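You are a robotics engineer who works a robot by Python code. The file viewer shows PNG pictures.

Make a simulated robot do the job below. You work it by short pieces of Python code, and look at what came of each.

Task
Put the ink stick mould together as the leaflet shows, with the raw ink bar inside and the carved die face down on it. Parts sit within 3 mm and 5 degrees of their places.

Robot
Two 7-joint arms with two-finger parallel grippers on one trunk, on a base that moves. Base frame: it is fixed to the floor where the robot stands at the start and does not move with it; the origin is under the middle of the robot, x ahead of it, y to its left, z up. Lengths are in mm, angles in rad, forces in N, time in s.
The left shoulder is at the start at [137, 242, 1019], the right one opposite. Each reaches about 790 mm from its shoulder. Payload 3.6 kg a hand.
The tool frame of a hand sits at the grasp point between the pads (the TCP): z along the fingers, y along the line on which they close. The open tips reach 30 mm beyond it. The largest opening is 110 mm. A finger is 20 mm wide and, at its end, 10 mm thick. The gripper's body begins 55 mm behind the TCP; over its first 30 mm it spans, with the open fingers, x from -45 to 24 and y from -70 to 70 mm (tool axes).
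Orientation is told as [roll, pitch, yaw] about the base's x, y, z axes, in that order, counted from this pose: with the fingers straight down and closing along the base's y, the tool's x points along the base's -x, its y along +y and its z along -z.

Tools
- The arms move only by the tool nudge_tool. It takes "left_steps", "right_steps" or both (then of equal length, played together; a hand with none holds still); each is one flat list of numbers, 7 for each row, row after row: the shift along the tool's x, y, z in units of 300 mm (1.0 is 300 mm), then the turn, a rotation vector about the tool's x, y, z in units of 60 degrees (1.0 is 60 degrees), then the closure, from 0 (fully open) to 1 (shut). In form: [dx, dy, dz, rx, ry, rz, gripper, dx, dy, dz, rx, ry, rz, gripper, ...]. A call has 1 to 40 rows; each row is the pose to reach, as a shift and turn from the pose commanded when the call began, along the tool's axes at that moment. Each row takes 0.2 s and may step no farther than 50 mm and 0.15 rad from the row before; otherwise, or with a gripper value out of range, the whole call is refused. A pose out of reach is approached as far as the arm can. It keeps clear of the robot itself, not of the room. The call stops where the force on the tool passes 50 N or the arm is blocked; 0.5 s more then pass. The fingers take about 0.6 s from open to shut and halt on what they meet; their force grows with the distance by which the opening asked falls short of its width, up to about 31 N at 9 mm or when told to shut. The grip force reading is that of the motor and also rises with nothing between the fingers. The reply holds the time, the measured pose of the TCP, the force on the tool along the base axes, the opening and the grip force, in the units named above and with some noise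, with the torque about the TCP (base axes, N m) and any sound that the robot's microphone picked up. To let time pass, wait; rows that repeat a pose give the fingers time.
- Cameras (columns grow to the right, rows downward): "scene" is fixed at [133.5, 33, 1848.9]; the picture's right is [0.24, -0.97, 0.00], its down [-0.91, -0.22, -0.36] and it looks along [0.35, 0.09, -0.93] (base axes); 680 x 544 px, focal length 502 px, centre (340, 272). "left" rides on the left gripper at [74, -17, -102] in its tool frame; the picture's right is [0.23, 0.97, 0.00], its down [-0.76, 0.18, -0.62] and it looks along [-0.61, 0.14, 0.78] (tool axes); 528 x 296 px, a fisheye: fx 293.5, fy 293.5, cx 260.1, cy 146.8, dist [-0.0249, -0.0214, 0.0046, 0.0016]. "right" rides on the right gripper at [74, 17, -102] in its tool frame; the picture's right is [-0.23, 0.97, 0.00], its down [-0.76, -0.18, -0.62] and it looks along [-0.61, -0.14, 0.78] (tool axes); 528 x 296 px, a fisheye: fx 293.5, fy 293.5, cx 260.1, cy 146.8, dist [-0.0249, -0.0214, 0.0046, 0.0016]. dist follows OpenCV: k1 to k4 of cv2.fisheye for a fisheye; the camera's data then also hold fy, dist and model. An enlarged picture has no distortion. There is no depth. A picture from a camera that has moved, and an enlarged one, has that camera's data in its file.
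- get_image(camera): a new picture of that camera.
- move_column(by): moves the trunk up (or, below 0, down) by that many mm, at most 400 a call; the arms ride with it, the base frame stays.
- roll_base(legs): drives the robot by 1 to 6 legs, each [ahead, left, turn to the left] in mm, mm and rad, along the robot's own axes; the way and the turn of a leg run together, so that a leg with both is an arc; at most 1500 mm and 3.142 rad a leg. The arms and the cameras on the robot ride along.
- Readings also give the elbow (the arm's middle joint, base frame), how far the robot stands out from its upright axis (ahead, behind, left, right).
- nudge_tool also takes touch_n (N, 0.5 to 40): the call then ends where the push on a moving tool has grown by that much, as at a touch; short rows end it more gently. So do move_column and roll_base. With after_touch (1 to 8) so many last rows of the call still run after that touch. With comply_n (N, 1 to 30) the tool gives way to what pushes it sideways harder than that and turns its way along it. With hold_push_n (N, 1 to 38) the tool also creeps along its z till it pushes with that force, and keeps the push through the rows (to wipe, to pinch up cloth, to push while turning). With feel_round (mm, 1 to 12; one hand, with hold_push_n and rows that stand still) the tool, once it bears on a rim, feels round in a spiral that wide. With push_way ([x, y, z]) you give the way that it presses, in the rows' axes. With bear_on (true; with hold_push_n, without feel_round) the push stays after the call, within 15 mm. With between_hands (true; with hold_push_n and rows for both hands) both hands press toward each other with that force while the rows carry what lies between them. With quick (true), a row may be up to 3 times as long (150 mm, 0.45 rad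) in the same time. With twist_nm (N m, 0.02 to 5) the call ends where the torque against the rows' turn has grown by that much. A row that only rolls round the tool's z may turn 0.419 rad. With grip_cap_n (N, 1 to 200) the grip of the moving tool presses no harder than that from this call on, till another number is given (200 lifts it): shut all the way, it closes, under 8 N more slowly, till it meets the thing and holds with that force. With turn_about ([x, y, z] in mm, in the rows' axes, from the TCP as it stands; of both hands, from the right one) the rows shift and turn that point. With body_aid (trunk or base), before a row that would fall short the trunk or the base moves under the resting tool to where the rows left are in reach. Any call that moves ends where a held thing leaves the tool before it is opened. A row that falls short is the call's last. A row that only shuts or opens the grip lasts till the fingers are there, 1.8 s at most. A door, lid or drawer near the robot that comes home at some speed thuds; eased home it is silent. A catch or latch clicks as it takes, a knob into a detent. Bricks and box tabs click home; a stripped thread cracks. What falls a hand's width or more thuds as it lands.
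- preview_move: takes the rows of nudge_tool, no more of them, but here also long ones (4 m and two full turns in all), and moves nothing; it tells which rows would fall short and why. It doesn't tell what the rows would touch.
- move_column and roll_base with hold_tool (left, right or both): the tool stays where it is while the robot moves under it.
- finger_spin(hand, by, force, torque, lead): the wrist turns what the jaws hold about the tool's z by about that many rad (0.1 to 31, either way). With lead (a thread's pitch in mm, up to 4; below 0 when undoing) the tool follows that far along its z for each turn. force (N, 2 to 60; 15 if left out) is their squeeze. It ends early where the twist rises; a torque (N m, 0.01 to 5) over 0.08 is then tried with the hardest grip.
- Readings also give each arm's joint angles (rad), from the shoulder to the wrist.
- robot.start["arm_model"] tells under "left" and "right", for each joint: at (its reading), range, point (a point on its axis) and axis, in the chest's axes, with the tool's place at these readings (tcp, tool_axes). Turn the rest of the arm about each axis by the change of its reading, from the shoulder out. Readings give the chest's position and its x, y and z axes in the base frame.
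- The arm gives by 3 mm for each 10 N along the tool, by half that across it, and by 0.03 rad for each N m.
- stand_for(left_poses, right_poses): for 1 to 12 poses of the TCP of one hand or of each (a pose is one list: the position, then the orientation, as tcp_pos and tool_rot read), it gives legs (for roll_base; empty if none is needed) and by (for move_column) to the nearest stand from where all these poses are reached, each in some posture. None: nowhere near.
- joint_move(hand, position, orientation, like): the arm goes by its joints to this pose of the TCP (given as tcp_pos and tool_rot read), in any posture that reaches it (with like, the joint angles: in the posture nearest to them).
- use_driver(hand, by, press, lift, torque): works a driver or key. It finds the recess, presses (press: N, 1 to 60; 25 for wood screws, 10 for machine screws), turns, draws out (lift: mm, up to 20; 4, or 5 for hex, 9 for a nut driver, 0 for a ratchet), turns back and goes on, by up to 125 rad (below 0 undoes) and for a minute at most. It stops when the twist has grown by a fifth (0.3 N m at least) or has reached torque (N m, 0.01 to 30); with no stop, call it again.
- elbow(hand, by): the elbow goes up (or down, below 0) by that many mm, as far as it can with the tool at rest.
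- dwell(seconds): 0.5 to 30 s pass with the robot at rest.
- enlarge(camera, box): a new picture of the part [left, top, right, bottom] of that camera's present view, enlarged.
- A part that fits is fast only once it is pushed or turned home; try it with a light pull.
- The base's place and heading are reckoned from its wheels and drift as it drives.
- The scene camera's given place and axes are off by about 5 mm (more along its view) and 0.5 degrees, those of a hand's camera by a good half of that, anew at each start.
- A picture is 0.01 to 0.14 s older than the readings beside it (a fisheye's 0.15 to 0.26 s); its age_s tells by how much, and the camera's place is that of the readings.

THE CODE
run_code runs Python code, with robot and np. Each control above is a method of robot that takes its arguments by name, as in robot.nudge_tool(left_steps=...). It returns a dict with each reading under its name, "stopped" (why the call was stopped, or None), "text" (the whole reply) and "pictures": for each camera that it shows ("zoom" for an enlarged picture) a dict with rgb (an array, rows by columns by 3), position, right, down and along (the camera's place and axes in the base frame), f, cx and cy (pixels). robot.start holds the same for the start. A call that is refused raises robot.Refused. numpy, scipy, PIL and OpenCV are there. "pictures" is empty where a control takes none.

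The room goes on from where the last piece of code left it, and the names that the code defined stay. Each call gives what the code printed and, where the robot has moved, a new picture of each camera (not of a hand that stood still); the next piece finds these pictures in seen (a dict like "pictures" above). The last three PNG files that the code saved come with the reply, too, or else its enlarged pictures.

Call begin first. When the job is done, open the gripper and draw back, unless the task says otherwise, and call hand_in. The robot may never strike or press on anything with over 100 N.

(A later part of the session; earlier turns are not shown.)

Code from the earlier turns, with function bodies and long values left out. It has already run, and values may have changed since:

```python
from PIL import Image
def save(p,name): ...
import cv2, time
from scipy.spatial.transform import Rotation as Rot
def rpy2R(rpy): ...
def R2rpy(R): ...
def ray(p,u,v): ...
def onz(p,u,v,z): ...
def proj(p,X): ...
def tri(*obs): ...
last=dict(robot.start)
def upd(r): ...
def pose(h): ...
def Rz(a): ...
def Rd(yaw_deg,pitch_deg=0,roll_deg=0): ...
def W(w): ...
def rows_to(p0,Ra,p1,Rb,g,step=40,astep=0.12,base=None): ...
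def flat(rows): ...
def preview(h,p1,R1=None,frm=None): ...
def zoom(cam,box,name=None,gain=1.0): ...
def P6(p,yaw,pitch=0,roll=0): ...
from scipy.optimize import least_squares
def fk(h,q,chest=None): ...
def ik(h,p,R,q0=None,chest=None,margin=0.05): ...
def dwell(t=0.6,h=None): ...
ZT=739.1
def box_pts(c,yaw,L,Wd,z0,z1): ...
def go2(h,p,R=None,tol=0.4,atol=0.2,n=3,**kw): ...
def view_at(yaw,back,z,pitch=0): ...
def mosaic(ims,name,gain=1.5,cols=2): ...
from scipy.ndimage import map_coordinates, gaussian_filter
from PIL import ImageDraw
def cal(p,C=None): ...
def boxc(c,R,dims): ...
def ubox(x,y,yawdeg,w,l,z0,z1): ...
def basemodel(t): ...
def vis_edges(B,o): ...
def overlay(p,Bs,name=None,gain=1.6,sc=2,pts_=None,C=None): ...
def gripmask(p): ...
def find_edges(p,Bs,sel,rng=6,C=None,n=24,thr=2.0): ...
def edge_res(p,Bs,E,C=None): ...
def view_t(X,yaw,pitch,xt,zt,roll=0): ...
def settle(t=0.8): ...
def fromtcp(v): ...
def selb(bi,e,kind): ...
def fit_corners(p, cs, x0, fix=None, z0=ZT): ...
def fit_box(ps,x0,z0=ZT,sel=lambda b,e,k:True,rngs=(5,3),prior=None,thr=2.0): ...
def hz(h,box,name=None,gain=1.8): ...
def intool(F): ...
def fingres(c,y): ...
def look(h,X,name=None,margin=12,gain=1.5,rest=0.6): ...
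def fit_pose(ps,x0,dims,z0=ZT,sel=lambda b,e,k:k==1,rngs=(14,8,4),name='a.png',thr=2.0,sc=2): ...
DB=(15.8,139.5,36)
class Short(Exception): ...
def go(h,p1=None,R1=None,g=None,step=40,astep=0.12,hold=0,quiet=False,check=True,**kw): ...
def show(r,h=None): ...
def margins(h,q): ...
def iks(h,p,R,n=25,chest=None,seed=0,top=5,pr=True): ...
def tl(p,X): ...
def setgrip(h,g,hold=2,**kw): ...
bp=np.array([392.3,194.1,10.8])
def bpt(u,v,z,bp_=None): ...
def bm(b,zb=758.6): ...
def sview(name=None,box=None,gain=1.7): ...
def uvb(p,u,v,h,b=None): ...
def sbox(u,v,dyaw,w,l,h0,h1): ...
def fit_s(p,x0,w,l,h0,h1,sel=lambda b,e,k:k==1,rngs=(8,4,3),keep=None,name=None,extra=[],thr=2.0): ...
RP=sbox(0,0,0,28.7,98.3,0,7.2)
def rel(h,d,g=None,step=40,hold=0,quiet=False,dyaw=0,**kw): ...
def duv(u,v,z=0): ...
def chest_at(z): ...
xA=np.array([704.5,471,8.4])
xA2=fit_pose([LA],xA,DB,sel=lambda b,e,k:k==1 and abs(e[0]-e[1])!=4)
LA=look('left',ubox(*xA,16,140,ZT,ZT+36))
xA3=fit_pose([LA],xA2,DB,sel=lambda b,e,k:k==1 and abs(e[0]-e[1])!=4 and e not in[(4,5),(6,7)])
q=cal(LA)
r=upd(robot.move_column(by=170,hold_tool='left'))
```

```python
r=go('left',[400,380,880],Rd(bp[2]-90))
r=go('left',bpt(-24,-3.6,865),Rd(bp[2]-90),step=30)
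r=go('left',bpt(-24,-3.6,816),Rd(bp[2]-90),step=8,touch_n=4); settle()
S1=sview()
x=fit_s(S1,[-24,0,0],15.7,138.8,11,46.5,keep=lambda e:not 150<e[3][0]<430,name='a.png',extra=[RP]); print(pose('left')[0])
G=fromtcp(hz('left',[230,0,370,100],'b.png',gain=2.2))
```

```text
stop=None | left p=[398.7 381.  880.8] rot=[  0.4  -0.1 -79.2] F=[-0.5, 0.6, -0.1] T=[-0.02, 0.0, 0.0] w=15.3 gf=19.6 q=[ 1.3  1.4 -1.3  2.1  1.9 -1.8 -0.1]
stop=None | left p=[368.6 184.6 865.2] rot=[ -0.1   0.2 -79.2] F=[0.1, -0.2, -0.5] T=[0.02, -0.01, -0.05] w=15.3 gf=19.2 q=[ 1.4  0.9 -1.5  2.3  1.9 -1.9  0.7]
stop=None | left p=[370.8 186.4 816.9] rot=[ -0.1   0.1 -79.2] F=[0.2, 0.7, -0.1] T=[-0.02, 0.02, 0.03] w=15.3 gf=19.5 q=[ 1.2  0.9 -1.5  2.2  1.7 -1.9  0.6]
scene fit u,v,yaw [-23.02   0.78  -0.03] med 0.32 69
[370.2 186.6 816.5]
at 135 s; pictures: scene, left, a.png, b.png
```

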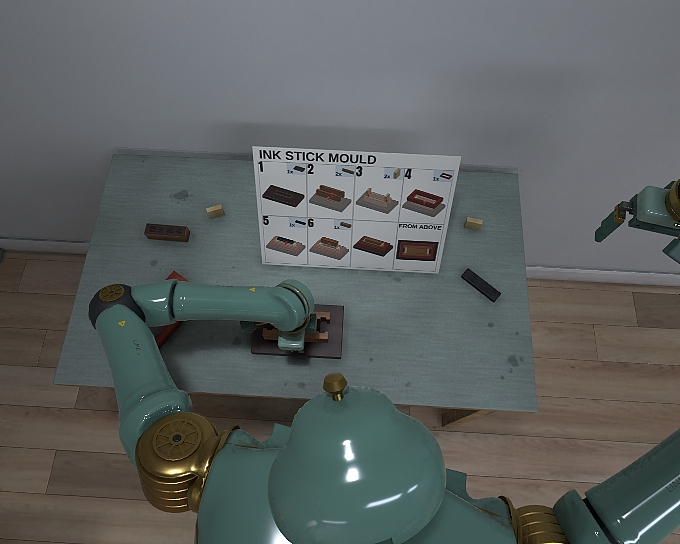

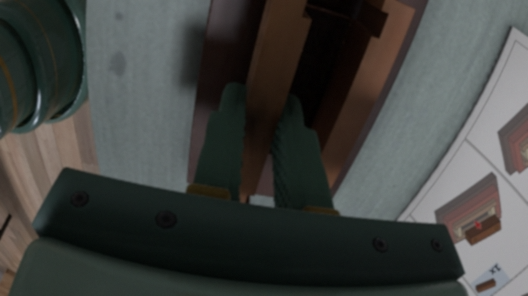

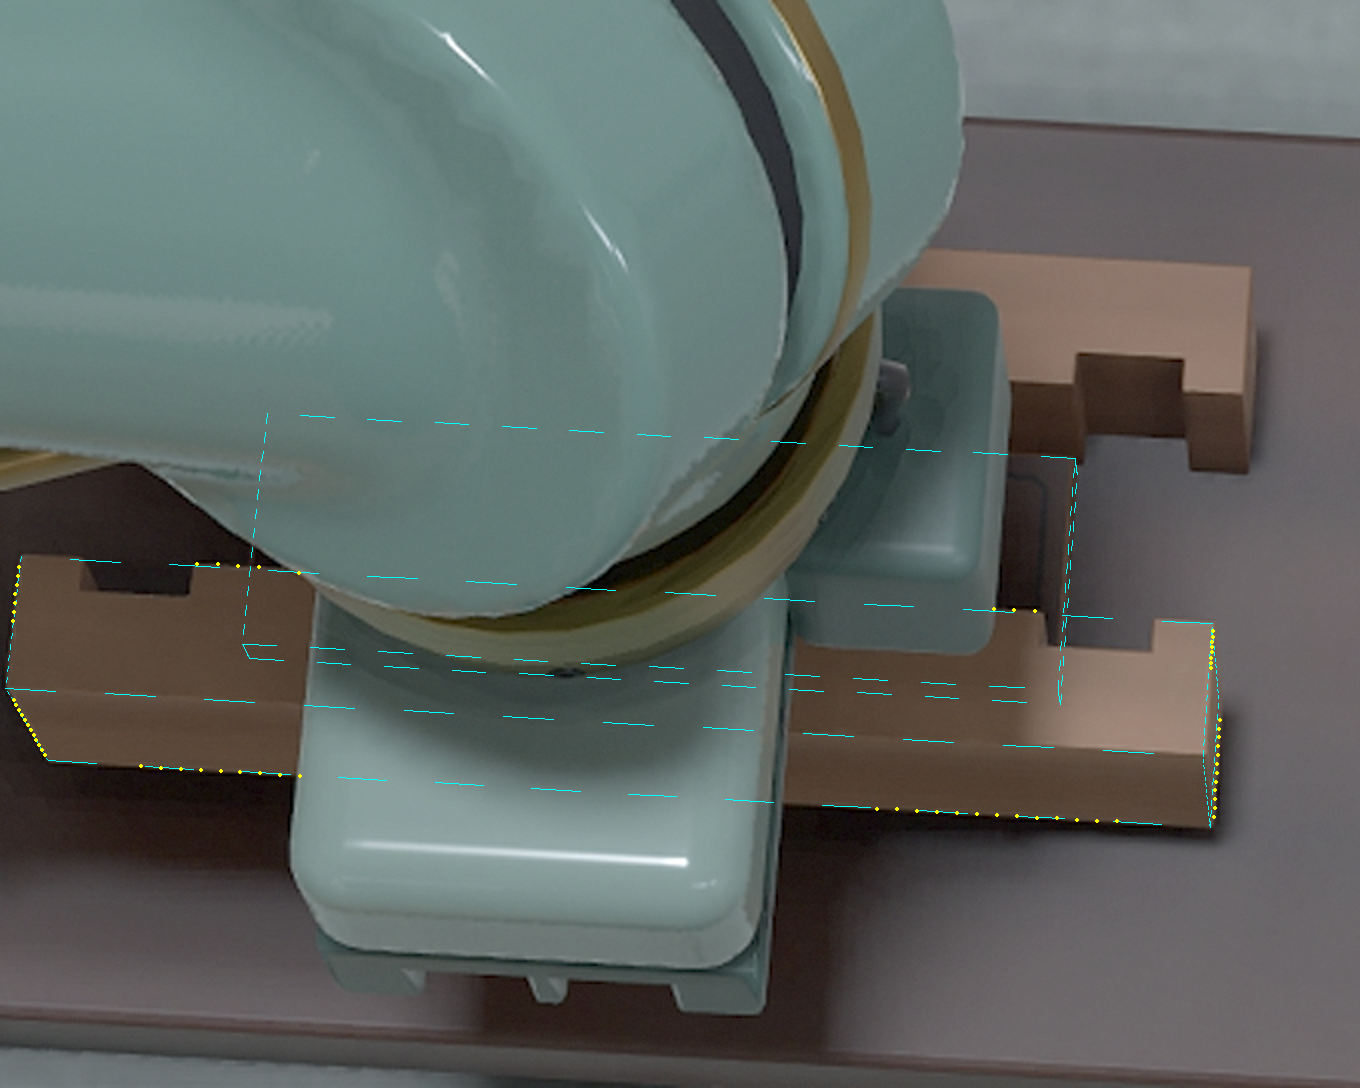

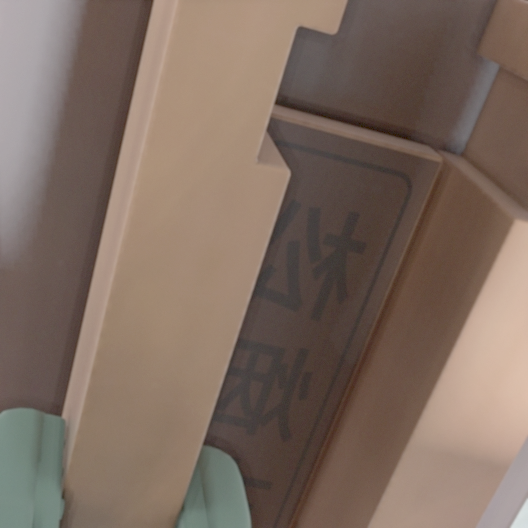

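```python
r=rel('left',duv(0,-0.9,0),hold=1,dyaw=-0.05)
r=rel('left',[0,0,-15],step=1.0,touch_n=2.5); r=dwell(0.8,'left')
S2=sview()
x=fit_s(S2,[-23,0,0],15.7,138.8,0,35.5,keep=lambda e:not 150<e[3][0]<430,name='a.png',extra=[RP])
```

```text
stop=None | left p=[371.4 186.  816.7] rot=[ -0.1   0.1 -79.2] F=[0.0, -0.1, -0.8] T=[-0.03, -0.01, -0.02] w=15.3 gf=19.6 q=[ 1.2  0.9 -1.5  2.2  1.7 -1.9  0.6]
stop=stopped in row 14 (left hand): the force on the tool changed by as much as was asked; the  | left p=[372.6 185.6 805.9] rot=[ -0.1   0.1 -79.2] F=[-0.4, -1.1, -0.8] T=[0.01, 0.01, -0.02] w=15.3 gf=19.7 q=[ 1.2  0.9 -1.5  2.2  1.7 -1.8  0.5]
stop=None | left p=[372.2 185.2 805.6] rot=[ -0.1  -0.2 -79.2] F=[1.2, -0.3, 0.7] T=[-0.04, -0.03, 0.01] w=15.3 gf=19.3 q=[ 1.2  0.9 -1.5  2.2  1.7 -1.8  0.5]
scene fit u,v,yaw [-22.52  -0.98  -0.05] med 0.25 72
at 140 s; pictures: scene, left, a.png
```

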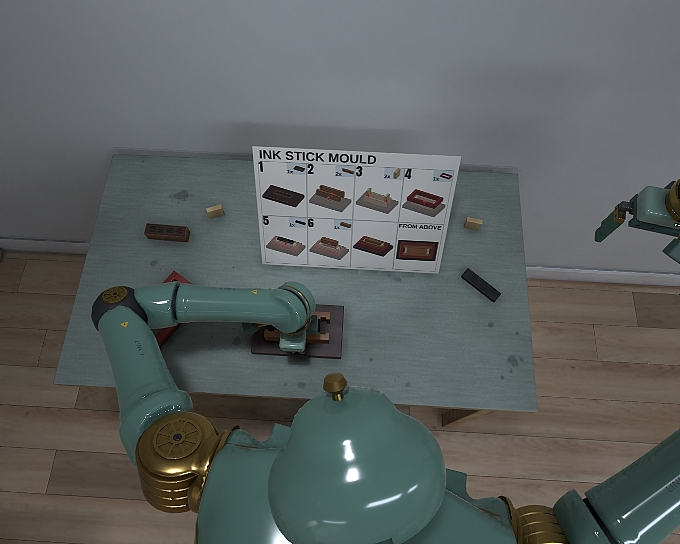

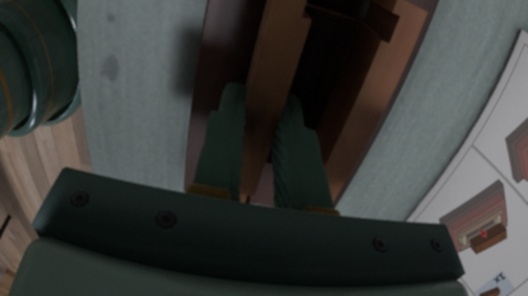

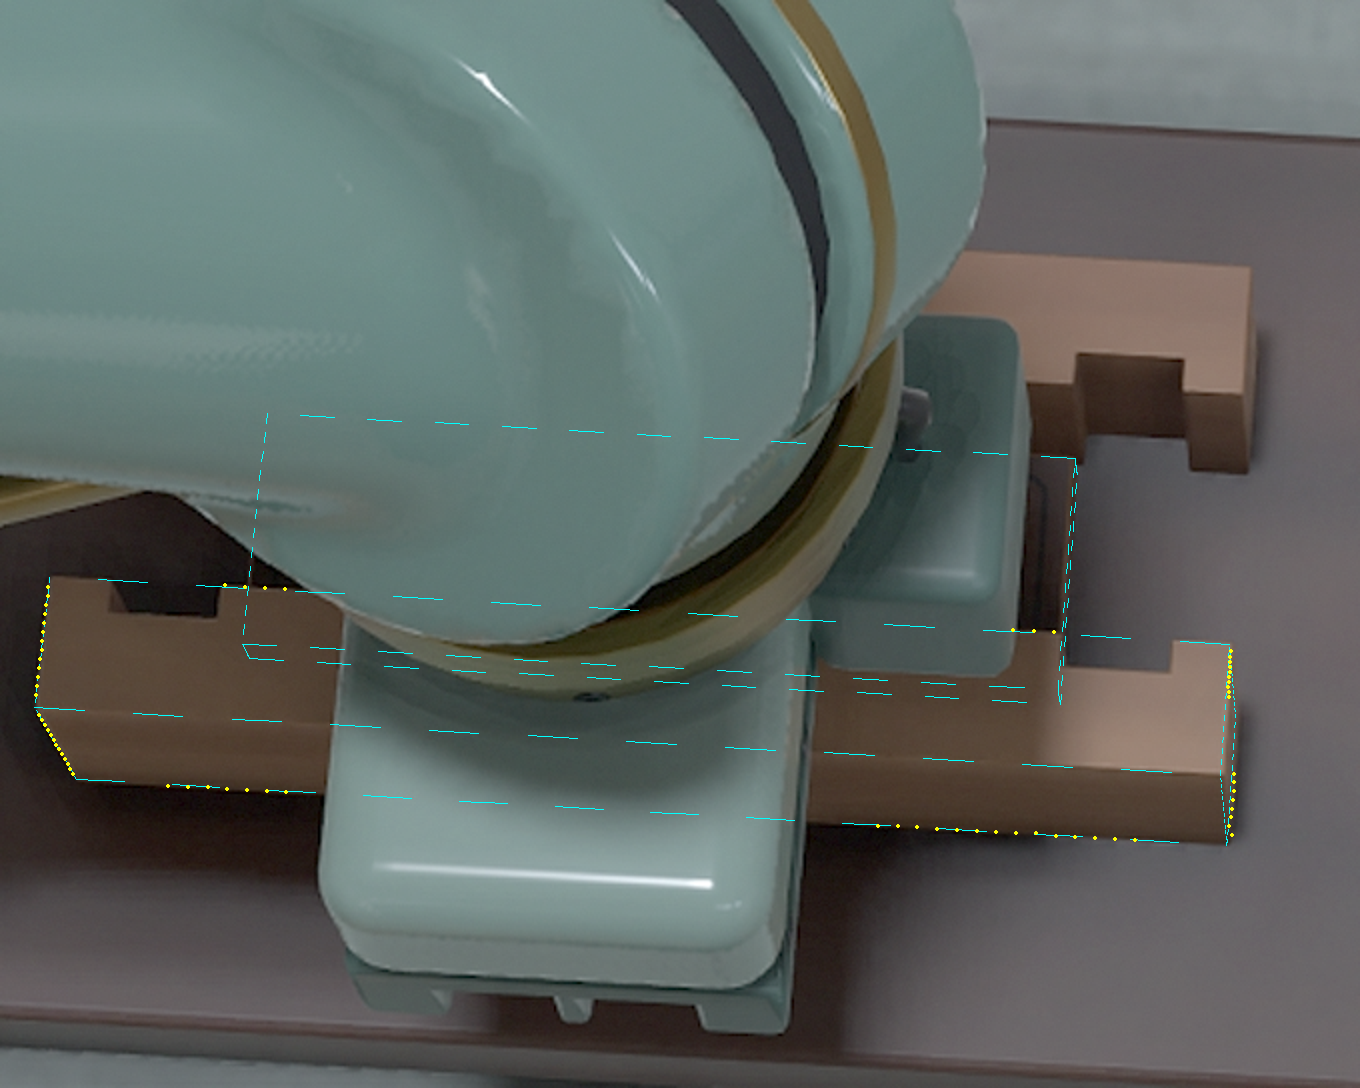

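```python
for i in range(3):
    d=np.array([-22.85,-0.15])-x[:2]
    if np.abs(d).max()<0.22: break
    r=rel('left',duv(*(0.8*d),0.3 if i==0 else 0),hold=2); settle()
    S2=sview(); x=fit_s(S2,[-23,0,0],15.7,138.8,0,35.5,keep=lambda e:not 150<e[3][0]<430,name='a.png',extra=[RP])
```

```text
stop=None | left p=[370.4 186.7 804.2] rot=[ -0.1  -0.1 -79.2] F=[-0.1, 0.6, 0.0] T=[0.02, 0.0, 0.0] w=15.3 gf=19.0 q=[ 1.2  0.9 -1.5  2.2  1.7 -1.8  0.5]
scene fit u,v,yaw [-23.08  -0.11  -0.08] med 0.26 71
stop=None | left p=[370.4 186.6 804.2] rot=[ -0.1  -0.1 -79.2] F=[-0.3, 0.1, -0.2] T=[-0.05, -0.05, 0.02] w=15.3 gf=19.5 q=[ 1.2  0.9 -1.5  2.2  1.7 -1.8  0.5]
scene fit u,v,yaw [-23.06  -0.07  -0.09] med 0.28 72
at 143 s; pictures: scene, a.png
```

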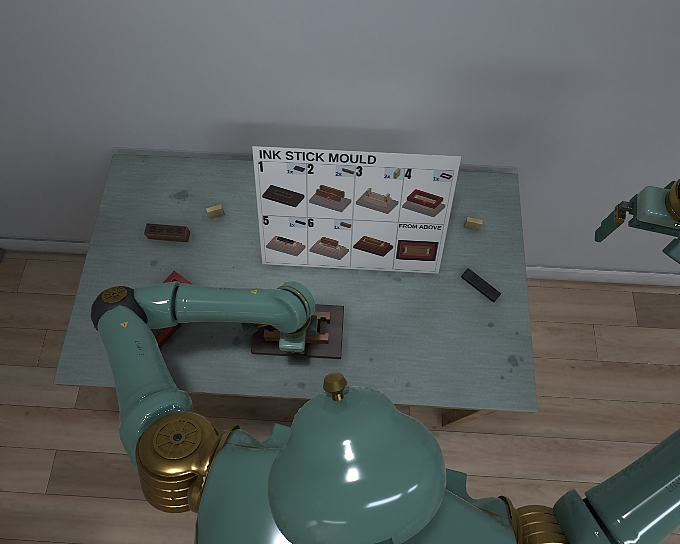

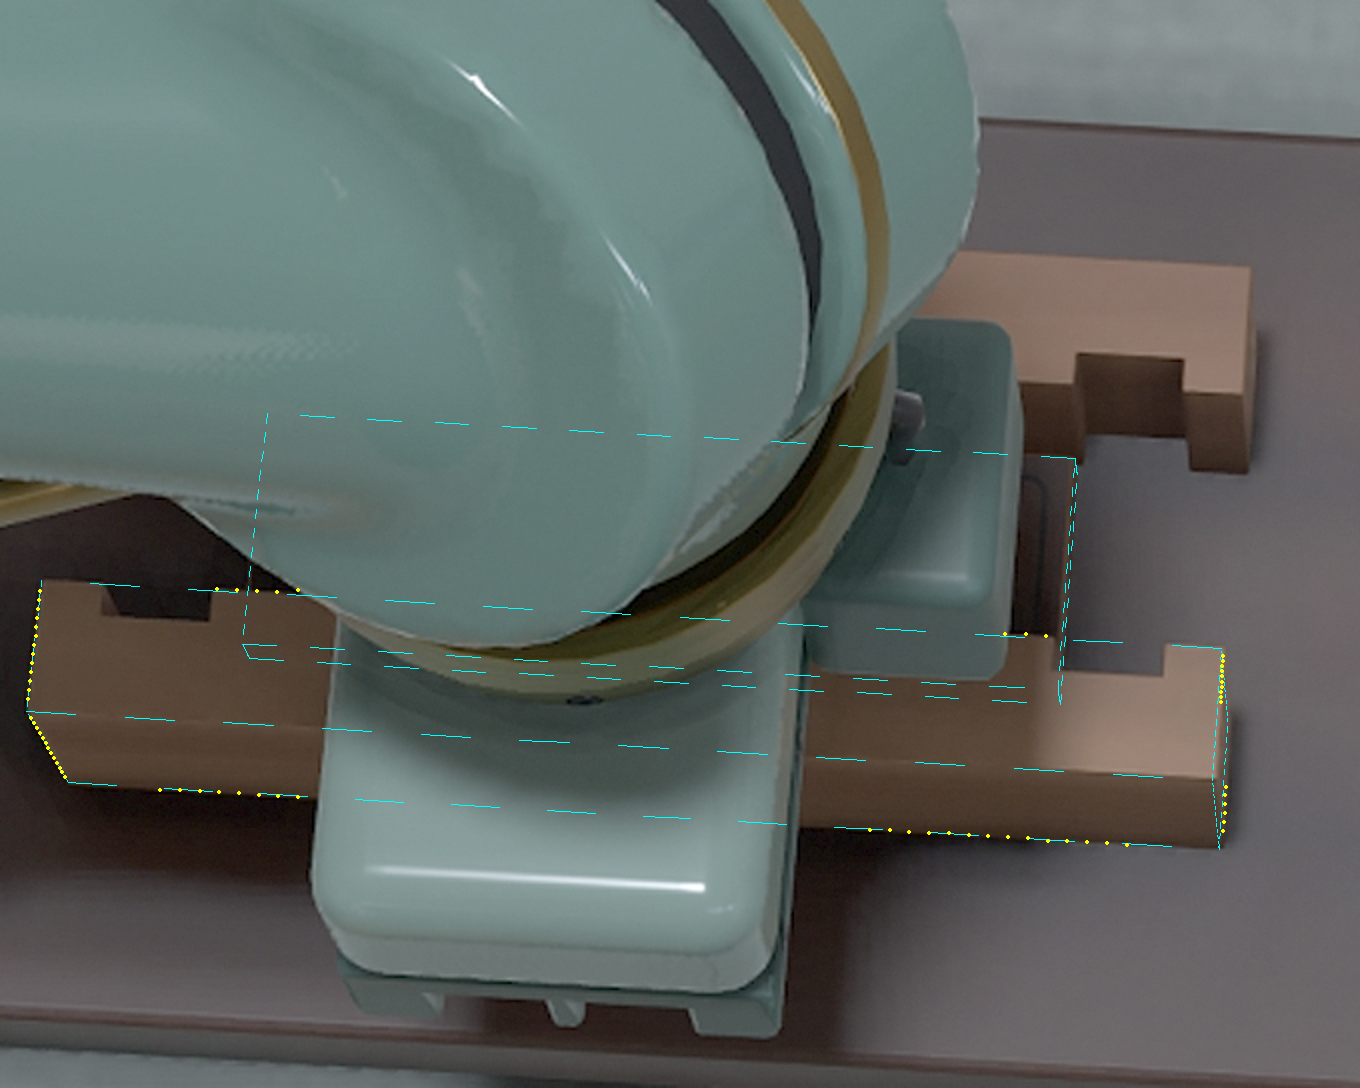

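```python
r=rel('left',[0,0,-0.8],hold=2)
r=setgrip('left',W(27),hold=3)
r=rel('left',[0,0,30],step=8); r=rel('left',[0,0,40])
r=go('left',[470,450,880],Rd(-40),g=W(40)); settle()
S2=sview()
xa=fit_s(S2,[-23,0,0],15.7,138.8,0,35.5); xb=fit_s(S2,[23.7,0,0],15.7,138.8,0,35.5,name='a.png',extra=[sbox(*xa,15.7,138.8,0,35.5)])
```

```text
stop=None | left p=[370.9 186.5 803.8] rot=[ -0.1  -0.2 -79.2] F=[0.1, 0.6, 0.6] T=[-0.03, -0.02, 0.01] w=15.3 gf=19.4 q=[ 1.2  0.9 -1.5  2.2  1.7 -1.8  0.5]
stop=None | left p=[370.8 185.  805.1] rot=[ -0.1  -0.1 -79.2] F=[0.3, -0.3, 0.1] T=[0.01, -0.01, 0.01] w=27.0 gf=0.1 q=[ 1.2  0.9 -1.5  2.2  1.7 -1.8  0.5]
stop=None | left p=[370.8 186.  835.1] rot=[ -0.1  -0.2 -79.2] F=[-0.2, -0.4, 0.3] T=[0.02, -0.05, -0.01] w=27.0 gf=0.1 q=[ 1.3  0.9 -1.5  2.3  1.8 -1.9  0.6]
stop=None | left p=[371.  186.4 874. ] rot=[ -0.1  -0.2 -79.2] F=[-0.7, 0.1, 0.4] T=[0.01, 0.02, 0.0] w=27.0 gf=0.0 q=[ 1.4  0.9 -1.5  2.3  1.9 -1.9  0.7]
stop=None | left p=[469.5 451.4 880.4] rot=[ -0.1  -0.1 -39.9] F=[1.0, 0.1, -0.7] T=[0.0, 0.02, -0.01] w=40.3 gf=0.1 q=[ 1.4  1.3 -1.3  1.7  2.  -1.8  0.2]
scene fit u,v,yaw [-22.72  -0.52  -0.01] med 0.34 135
scene fit u,v,yaw [23.51 -0.42 -0.06] med 0.16 96
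at 149 s; pictures: scene, left, a.png
```

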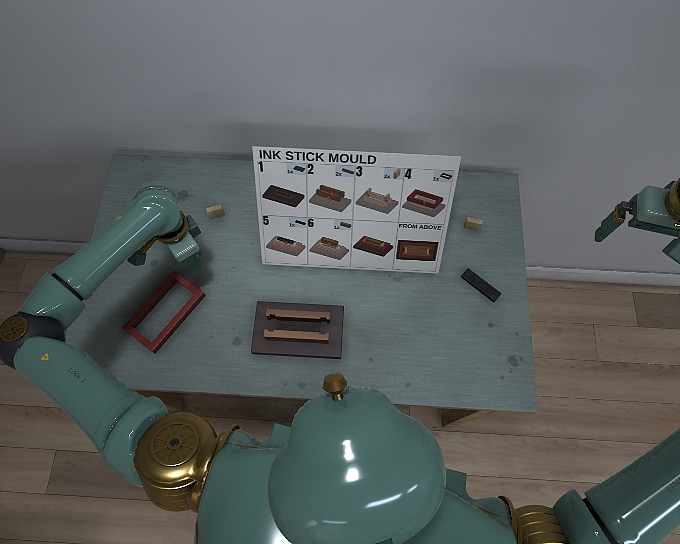

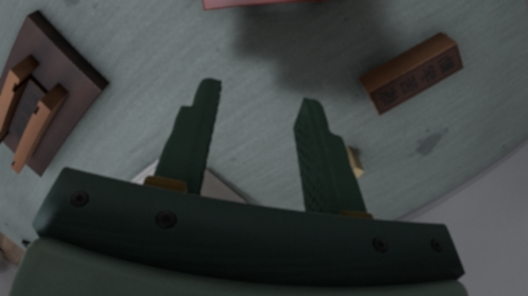

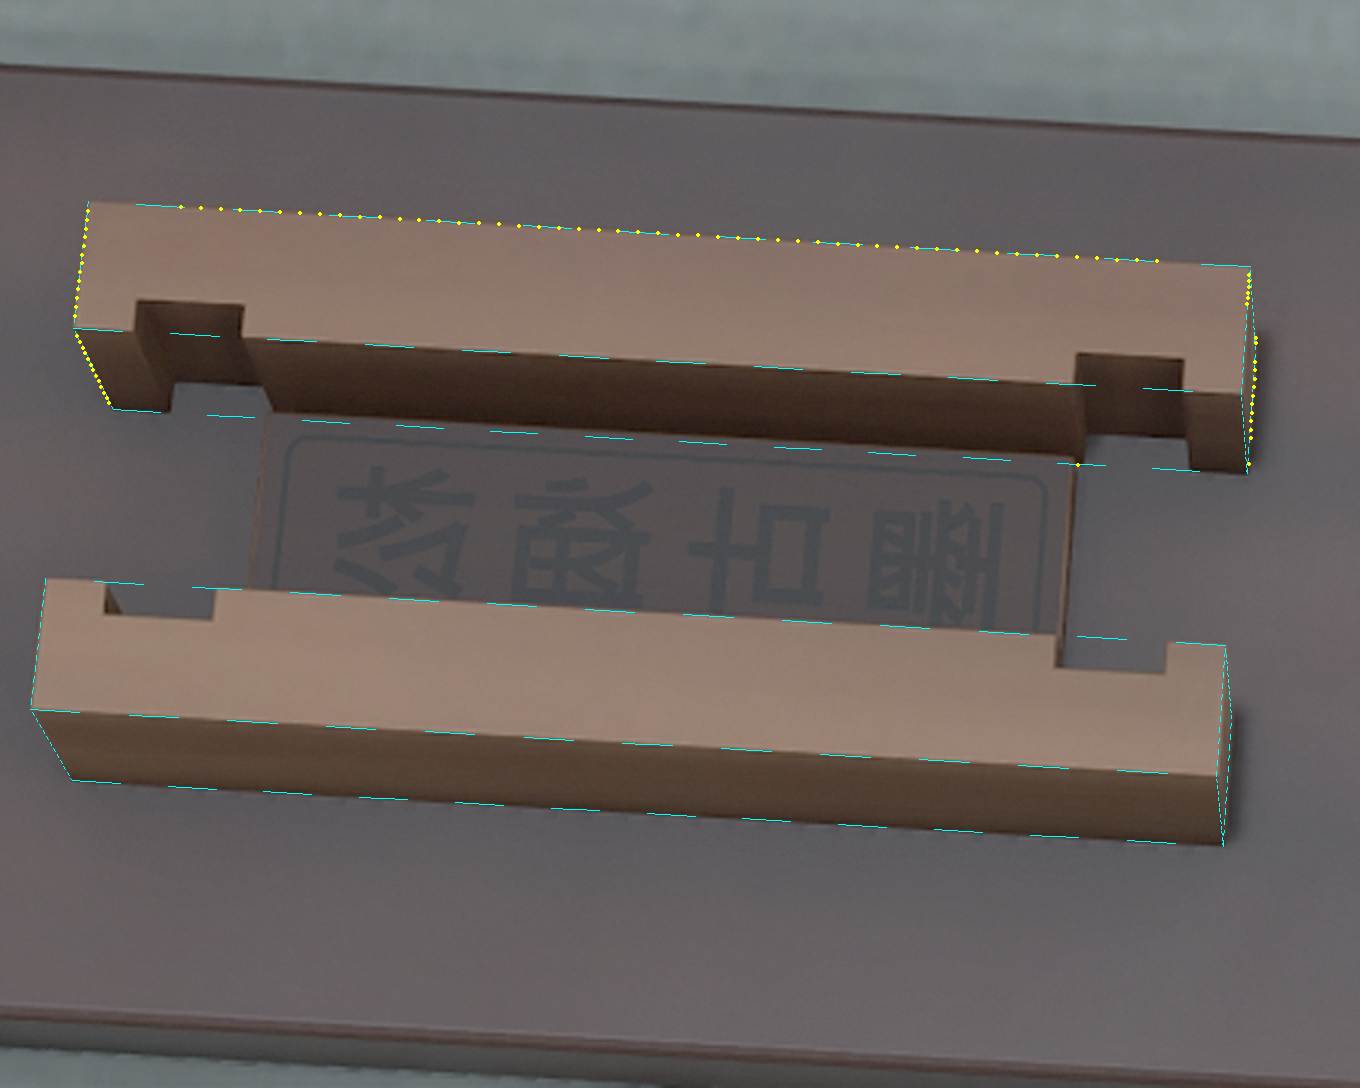

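```python
DE=(11.8,36.8,36)
xE=np.array([628,470.5,32.6])
r=upd(robot.move_column(by=-130,hold_tool='left')); show(r,'left'); print(r['chest position'])
r=go('left',[*xE[:2],850],Rd(xE[2]-90),step=25)
r=go('left',[*xE[:2],822],Rd(xE[2]-90),step=10,touch_n=6)
LE=look('left',ubox(*xE,30,60,ZT,ZT+36))
xE2=fit_pose([LE],xE,DE,rngs=(22,12,5)); print(tl(LE,[*xE2[:2],ZT+36]), last['left_elbow'])
```

```text
stop=None | left p=[469.8 451.5 881.8] rot=[  0.1  -0.2 -40. ] F=[0.1, -0.4, 0.9] T=[-0.03, -0.01, -0.02] w=40.3 gf=0.1 q=[ 1.7  1.5 -1.1  1.9  2.4 -2.3  0.6]
[126.4, -1.2, 1010.4]
stop=None | left p=[626.3 469.6 847.8] rot=[ -0.2   0.1 -57.2] F=[0.9, -0.3, 0.1] T=[-0.02, -0.02, 0.0] w=40.3 gf=0.0 q=[ 1.7  0.9 -1.1  1.2  2.2 -2.3 -0. ]
stop=None | left p=[628.7 469.9 822.1] rot=[  0.    0.2 -57.6] F=[0.5, -0.1, -0.5] T=[-0.02, -0.01, 0.02] w=40.3 gf=0.1 q=[ 1.6  0.9 -1.   1.1  2.1 -2.2 -0.1]
fit [629.23 471.25  32.79] med 0.28 n 109
[ 0.811  1.137 46.904] [342.9, 477.9, 961.2]
at 156 s; pictures: scene, right, left, a.png
```

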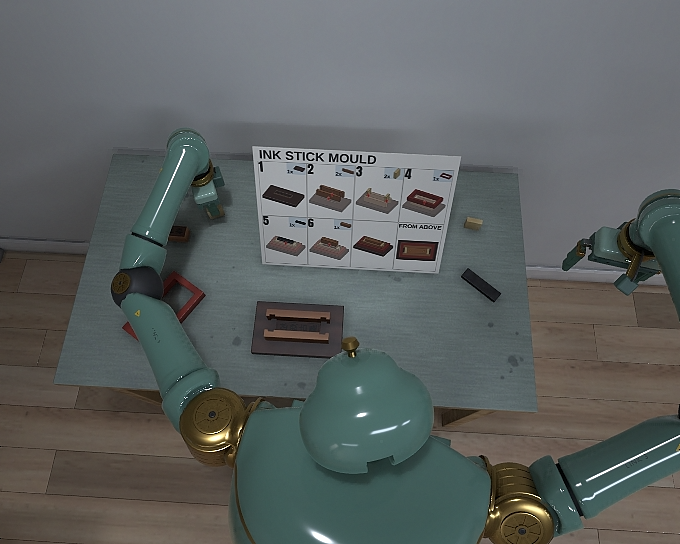

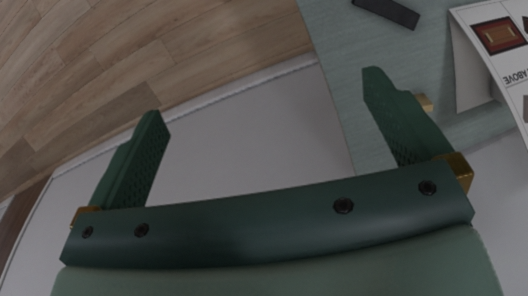

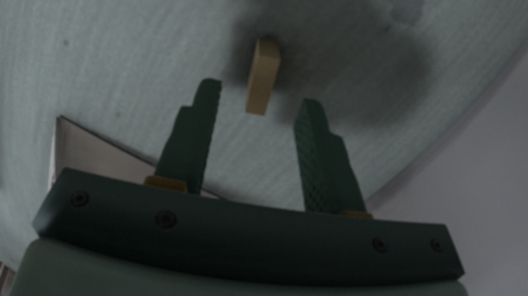

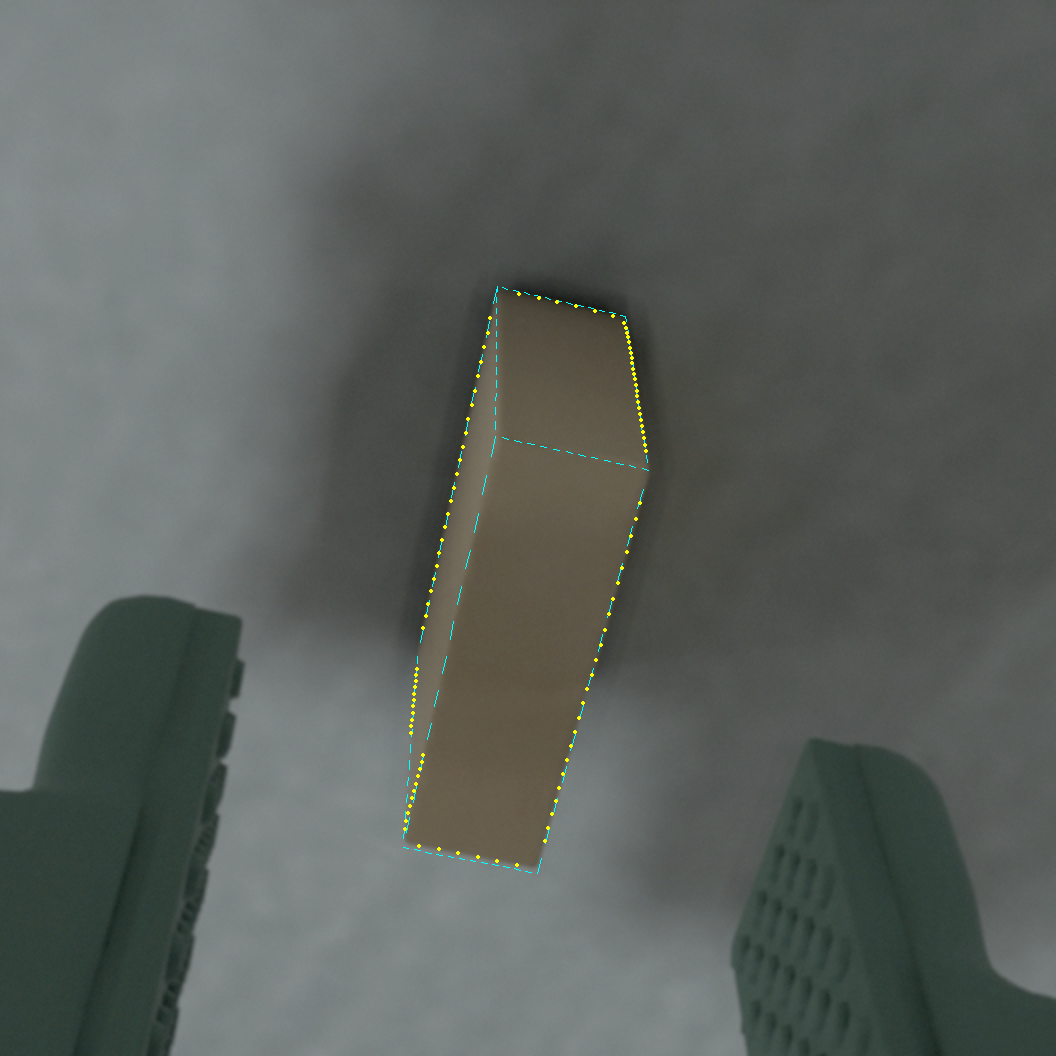

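```python
r=go('left',[*xE2[:2],789],Rd(xE2[2]-90),step=8,touch_n=6)
LE=look('left',ubox(*xE,30,60,ZT,ZT+36))
xE3=fit_pose([LE],xE2,DE,rngs=(16,8,4),name=None); t=tl(LE,[*xE3[:2],ZT+36]); print(t)
if abs(t[1])>0.5 or abs(t[0])>1: r=rel('left',pose('left')[1]@[t[0],t[1],0],hold=1)
r=setgrip('left',W(19)); r=setgrip('left',1.0,grip_cap_n=20)
r=rel('left',[0,0,12],step=6); r=rel('left',[-5,0,65],step=20); settle()
HE=fromtcp(hz('left',[205,40,315,170],'a.png'))
```

```text
stop=None | left p=[629.8 472.3 790. ] rot=[  0.1  -0.3 -57.1] F=[-0.1, -0.4, 0.4] T=[0.01, 0.0, -0.01] w=40.3 gf=0.1 q=[ 1.6  0.9 -1.   1.1  2.  -2.1 -0.2]
fit [628.91 471.4   32.6 ] med 0.09 n 111
[-0.379 -0.84  15.398]
stop=None | left p=[629.3 471.5 789.5] rot=[  0.2  -0.2 -57.2] F=[-0.6, 1.4, -0.9] T=[-0.01, 0.01, -0.01] w=40.3 gf=0.1 q=[ 1.6  0.9 -1.   1.1  2.  -2.1 -0.2]
stop=None | left p=[629.4 471.2 789.5] rot=[ -0.1  -0.2 -57.1] F=[-0.5, -0.4, -0.1] T=[0.01, 0.0, -0.02] w=18.9 gf=0.0 q=[ 1.6  0.9 -1.   1.1  2.  -2.1 -0.2]
stop=None | left p=[630.3 470.7 789.2] rot=[ -0.2  -0.2 -57.1] F=[0.6, 0.0, -0.9] T=[-0.02, -0.01, 0.01] w=11.3 gf=19.7 q=[ 1.6  0.9 -1.   1.1  2.  -2.1 -0.1]
stop=None | left p=[628.  472.3 800.6] rot=[ -0.2  -0.2 -57.1] F=[-0.3, 0.2, -0.5] T=[-0.03, 0.0, 0.0] w=11.3 gf=19.9 q=[ 1.6  0.9 -1.   1.1  2.  -2.2 -0.1]
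stop=None | left p=[623.9 471.8 866.9] rot=[ -0.2  -0.1 -57.1] F=[-0.4, -0.6, 0.1] T=[0.01, -0.01, 0.0] w=11.3 gf=19.9 q=[ 1.7  1.  -1.1  1.2  2.2 -2.4  0. ]
at 164 s; pictures: scene, left, a.png
```

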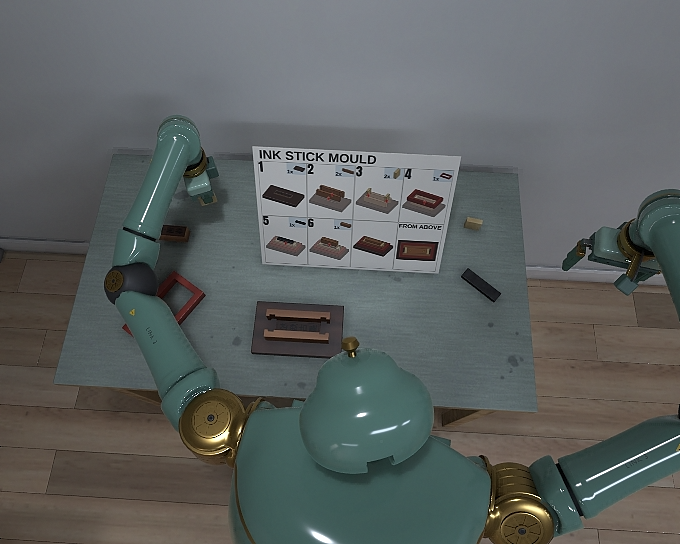

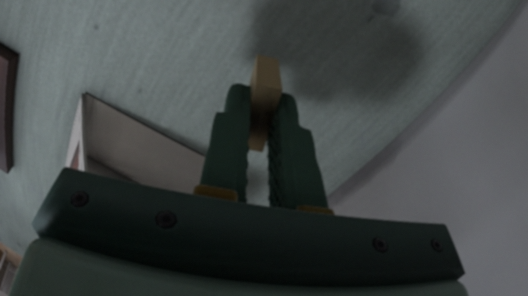

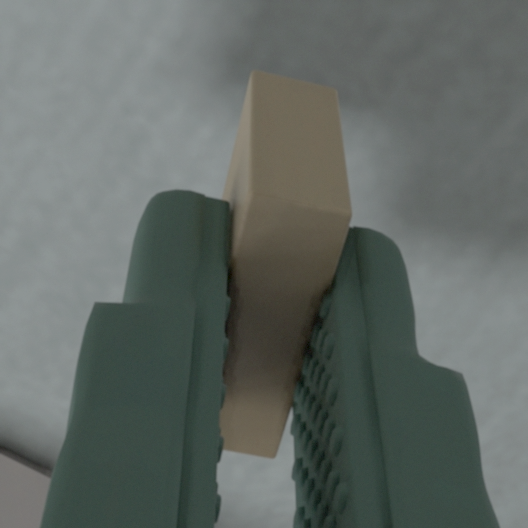

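```python
def fit_held(F,x0,dims,rngs=(12,6,3),name=None,prior=(0.3,0.3,0.3,0.5,0.5,0.5),sel=lambda b,e,k:k==1):
    # box in tool frame: centre + rotvec(deg); dims along tool x,y,z
    q=intool(F); x=np.array(x0,float); M=lambda x:[boxc(x[:3],Rot.from_rotvec(np.radians(x[3:])).as_matrix(),dims)]
    for rng in rngs:
        E=find_edges(q,M(x),sel,rng,n=40)
        s=least_squares(lambda x:np.r_[edge_res(q,M(x),E),(x-x0)*prior],x,loss='soft_l1',f_scale=0.7); x=s.x
    if name: overlay(q,M(x),name,pts_=[e[3] for e in E])
    print('held',x.round(2),'med',round(float(np.median(np.abs(s.fun))),2),len(E)); return x
hE=fit_held(HE,[0,0,32.5,0,0,0],(36.8,11.8,36),prior=(0.3,1,2,3,2,3),name='b.png')
r=go('left',[480,460,880],Rd(-30),step=30)
r=upd(robot.move_column(by=140,hold_tool='left')); show(r,'left'); print(r['chest position'])
r=go('left',bpt(1.5,54.8,880),Rd(10.7),step=30)
r=go('left',bpt(1.5,54.8,852),Rd(10.7),step=8,touch_n=4); settle()
G=fromtcp(hz('left',[130,0,330,150],'a.png',gain=2))
S1=sview('c.png')
```

```text
held [-0.51  0.26 33.66  0.32  0.72  0.14] med 0.05 137
stop=None | left p=[479.2 459.8 878.8] rot=[  0.2  -0.3 -29.9] F=[0.7, 1.2, -0.1] T=[0.01, 0.01, -0.03] w=11.3 gf=19.8 q=[ 1.7  1.4 -1.2  1.9  2.4 -2.2  0.7]
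stop=None | left p=[479.5 460.  878.4] rot=[  0.1  -0.3 -30. ] F=[-0.1, -1.3, -1.0] T=[0.01, 0.01, 0.03] w=11.3 gf=19.2 q=[ 1.4  1.3 -1.3  1.6  2.  -1.7  0.4]
[66.5, 1.2, 1149.2]
stop=None | left p=[382.2 249.2 879.4] rot=[ 0.3  0.1 10.8] F=[0.0, 0.8, -0.2] T=[0.02, 0.0, 0.0] w=11.3 gf=19.5 q=[ 1.4  1.1 -1.5  2.3  1.9 -1.8  2. ]
stop=None | left p=[383.8 246.9 852.1] rot=[-0.1  0.1 10.7] F=[0.0, 0.0, -0.9] T=[-0.03, 0.0, 0.0] w=11.3 gf=20.0 q=[ 1.4  1.1 -1.5  2.2  1.8 -1.8  1.9]
at 172 s; pictures: scene, right, left, b.png, a.png, c.png
```

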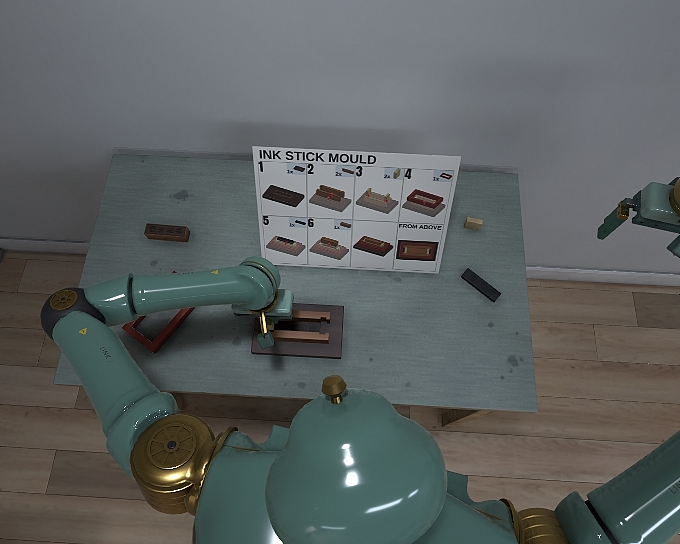

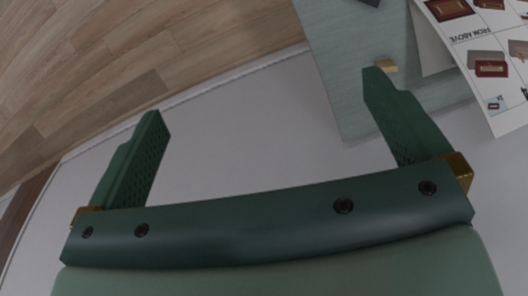

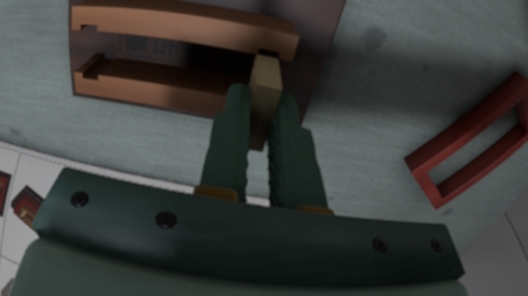

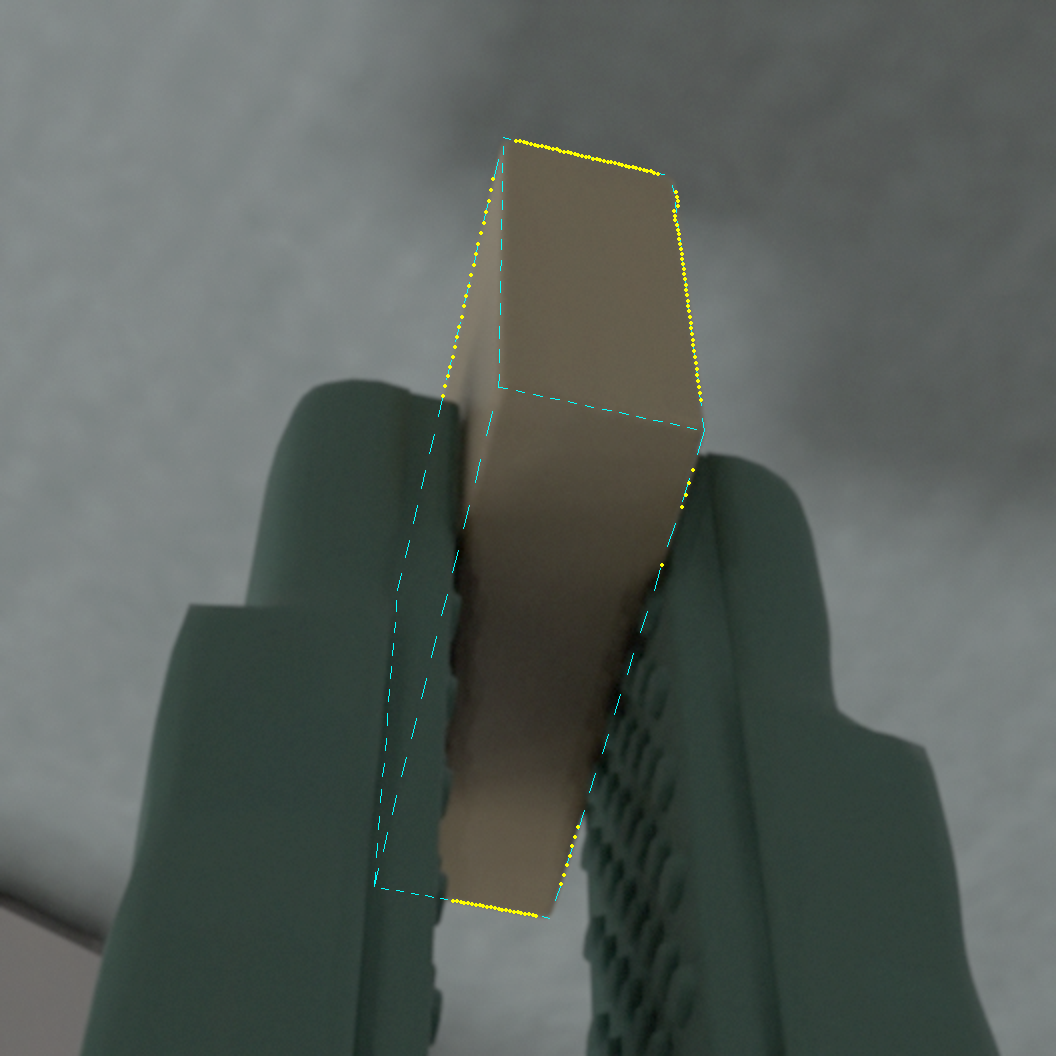

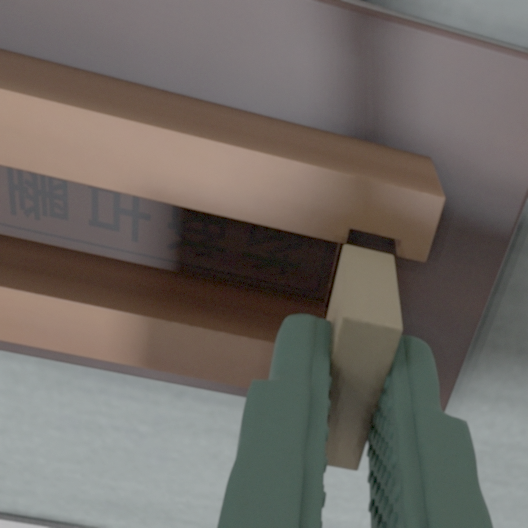

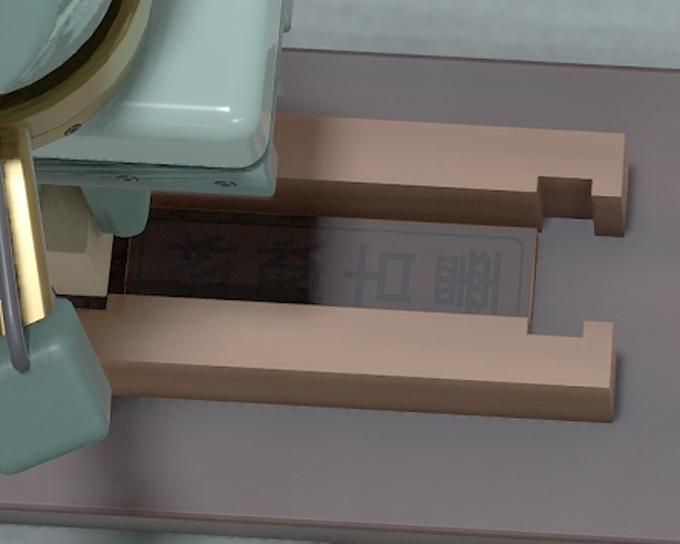

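```python
def seg_find(p,segs,rng=6,n=20,thr=1.5,mask=None):
    q=cal(p); img=gaussian_filter(p['rgb'].astype(float),(0.8,0.8,0)); H,Wd=img.shape[:2]
    m=gripmask(p) if p.get('cam','scene')!='scene' else np.zeros((H,Wd),bool)
    if mask is not None: m=m|mask
    out=[]
    for si,B in enumerate(segs):
        uv2=proj(q,B); L=np.linalg.norm(uv2[1]-uv2[0])
        if L<9: continue
        k=int(np.clip(L/8,3,n)); e=min(0.3,max(0.04,5/L)); ts=np.linspace(e,1-e,k); uv=proj(q,B[0]+ts[:,None]*(B[1]-B[0]))
        dd=(uv2[1]-uv2[0])/L; nn=np.array([-dd[1],dd[0]]); ss=np.arange(-rng-1,rng+1.01,0.25)
        for t,c in zip(ts,uv):
            if not(rng+3<c[0]<Wd-rng-4 and rng+3<c[1]<H-rng-4) or m[int(c[1]),int(c[0])]: continue
            P=c+ss[:,None,None]*nn+np.arange(-2,3)[None,:,None]*dd
            prof=np.stack([map_coordinates(img[...,k],[P[...,1],P[...,0]],order=1).mean(1) for k in range(3)],1)
            g=np.linalg.norm(prof[8:]-prof[:-8],axis=1)/2; k=g.argmax()
            if g[k]<thr or k==0 or k==len(g)-1: continue
            lo,hi=max(0,k-4),min(len(g),k+5); w=np.clip(g[lo:hi]-0.6*g[k],0,None)
            out.append((si,(0,1),t,c+nn*(w@ss[4:-4][lo:hi]/w.sum()),nn))
    return out
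def seg_overlay(p,segs,E,name,Bs=[]):
    im=Image.fromarray(overlay(p,Bs,pts_=[e[3] for e in E])); d=ImageDraw.Draw(im); q=cal(p)
    for B in segs:
        uv=(proj(q,B[0]+np.linspace(0,1,13)[:,None]*(B[1]-B[0]))+0.5)*2-0.5
        for k in range(0,12,2): d.line([tuple(uv[k]),tuple(uv[k+1])],fill=(0,255,0))
    im.save(name)
def board_outline(sgn,ui):
    pts_=[(ui+15.9,-70),(ui+15.9,70),(ui,70),(ui,63),(ui+4,63),(ui+4,50),(ui,50),(ui,-50),(ui+4,-50),(ui+4,-63),(ui,-63),(ui,-70)]
    return [(sgn*a,b) for a,b in pts_]
def mould_segs(x,ui=15.4):
    R=Rz(np.radians(x[2])); out=[]
    for sgn in(-1,1):
        P=np.array([[a,b,0] for a,b in board_outline(sgn,ui)])@R.T+[x[0],x[1],x[3]]
        out+=[np.array([P[i],P[(i+1)%len(P)]]) for i in range(len(P))]
    return out
def polymask(p,Bs,pad=9):
    m=np.zeros(p['rgb'].shape[:2],np.uint8)
    for B in Bs: cv2.fillConvexPoly(m,cv2.convexHull(proj(cal(p),B).round().astype(np.int32)),1)
    return cv2.dilate(m,np.ones((pad,pad),np.uint8))>0
def heldbox(p,h,dims):
    return boxc(h[:3],Rot.from_rotvec(np.radians(h[3:])).as_matrix(),dims)@p['tool'][1].T+p['tool'][0]
def fit_segs(ps,M,x0,pw,rngs=(10,5,3),held=None,name=None,thr=1.5):
    x=np.array(x0,float)
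    for rng in rngs:
        Es=[seg_find(p,M(x),rng,thr=thr,mask=polymask(p,[heldbox(p,*held)]) if held else None) for p in ps]
        s=least_squares(lambda x:np.r_[np.concatenate([edge_res(p,M(x),E) for p,E in zip(ps,Es)]),(x-x0)*pw],x,loss='cauchy',f_scale=0.8); x=s.x
    if name: seg_overlay(ps[0],M(x),Es[0],name,[heldbox(ps[0],*held)] if held else [])
    print('segs',x.round(2),'med',round(float(np.median(np.abs(s.fun))),2),len(s.fun)); return x
def offs(p,m,h,dims,v0):
    B=heldbox(p,h,dims); R=Rz(np.radians(m[2])); Bm=(B-[m[0],m[1],m[3]])@R-[0,v0,0]
    bot=Bm[4:]; top=Bm[:4]
    print('bottom corners (u,v,h over rim)\n',bot.round(2),'\n bottom centre',bot.mean(0).round(2),'top centre',top.mean(0).round(2)); return bot.mean(0)
G=fromtcp(hz('left',[60,0,320,140]))
m0=np.array([392.3,194.1,10.7,794.8])
DEh=(36.8,11.8,36)
m=fit_segs([G],mould_segs,m0,np.array([.05,.05,.05,0.3]),held=(hE,DEh),name='a.png')
o=offs(G,m,hE,DEh,56.5)
```

```text
segs [393.78 192.93  10.87 793.9 ] med 0.27 130
bottom corners (u,v,h over rim)
 [[ 18.94  -7.6    6.57]
 [-17.85  -7.48   7.03]
 [-17.82   4.32   6.92]
 [ 18.98   4.2    6.46]] 
 bottom centre [ 0.56 -1.64  6.75] top centre [ 1.02 -1.3  42.74]
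at 172 s; pictures: a.png
```

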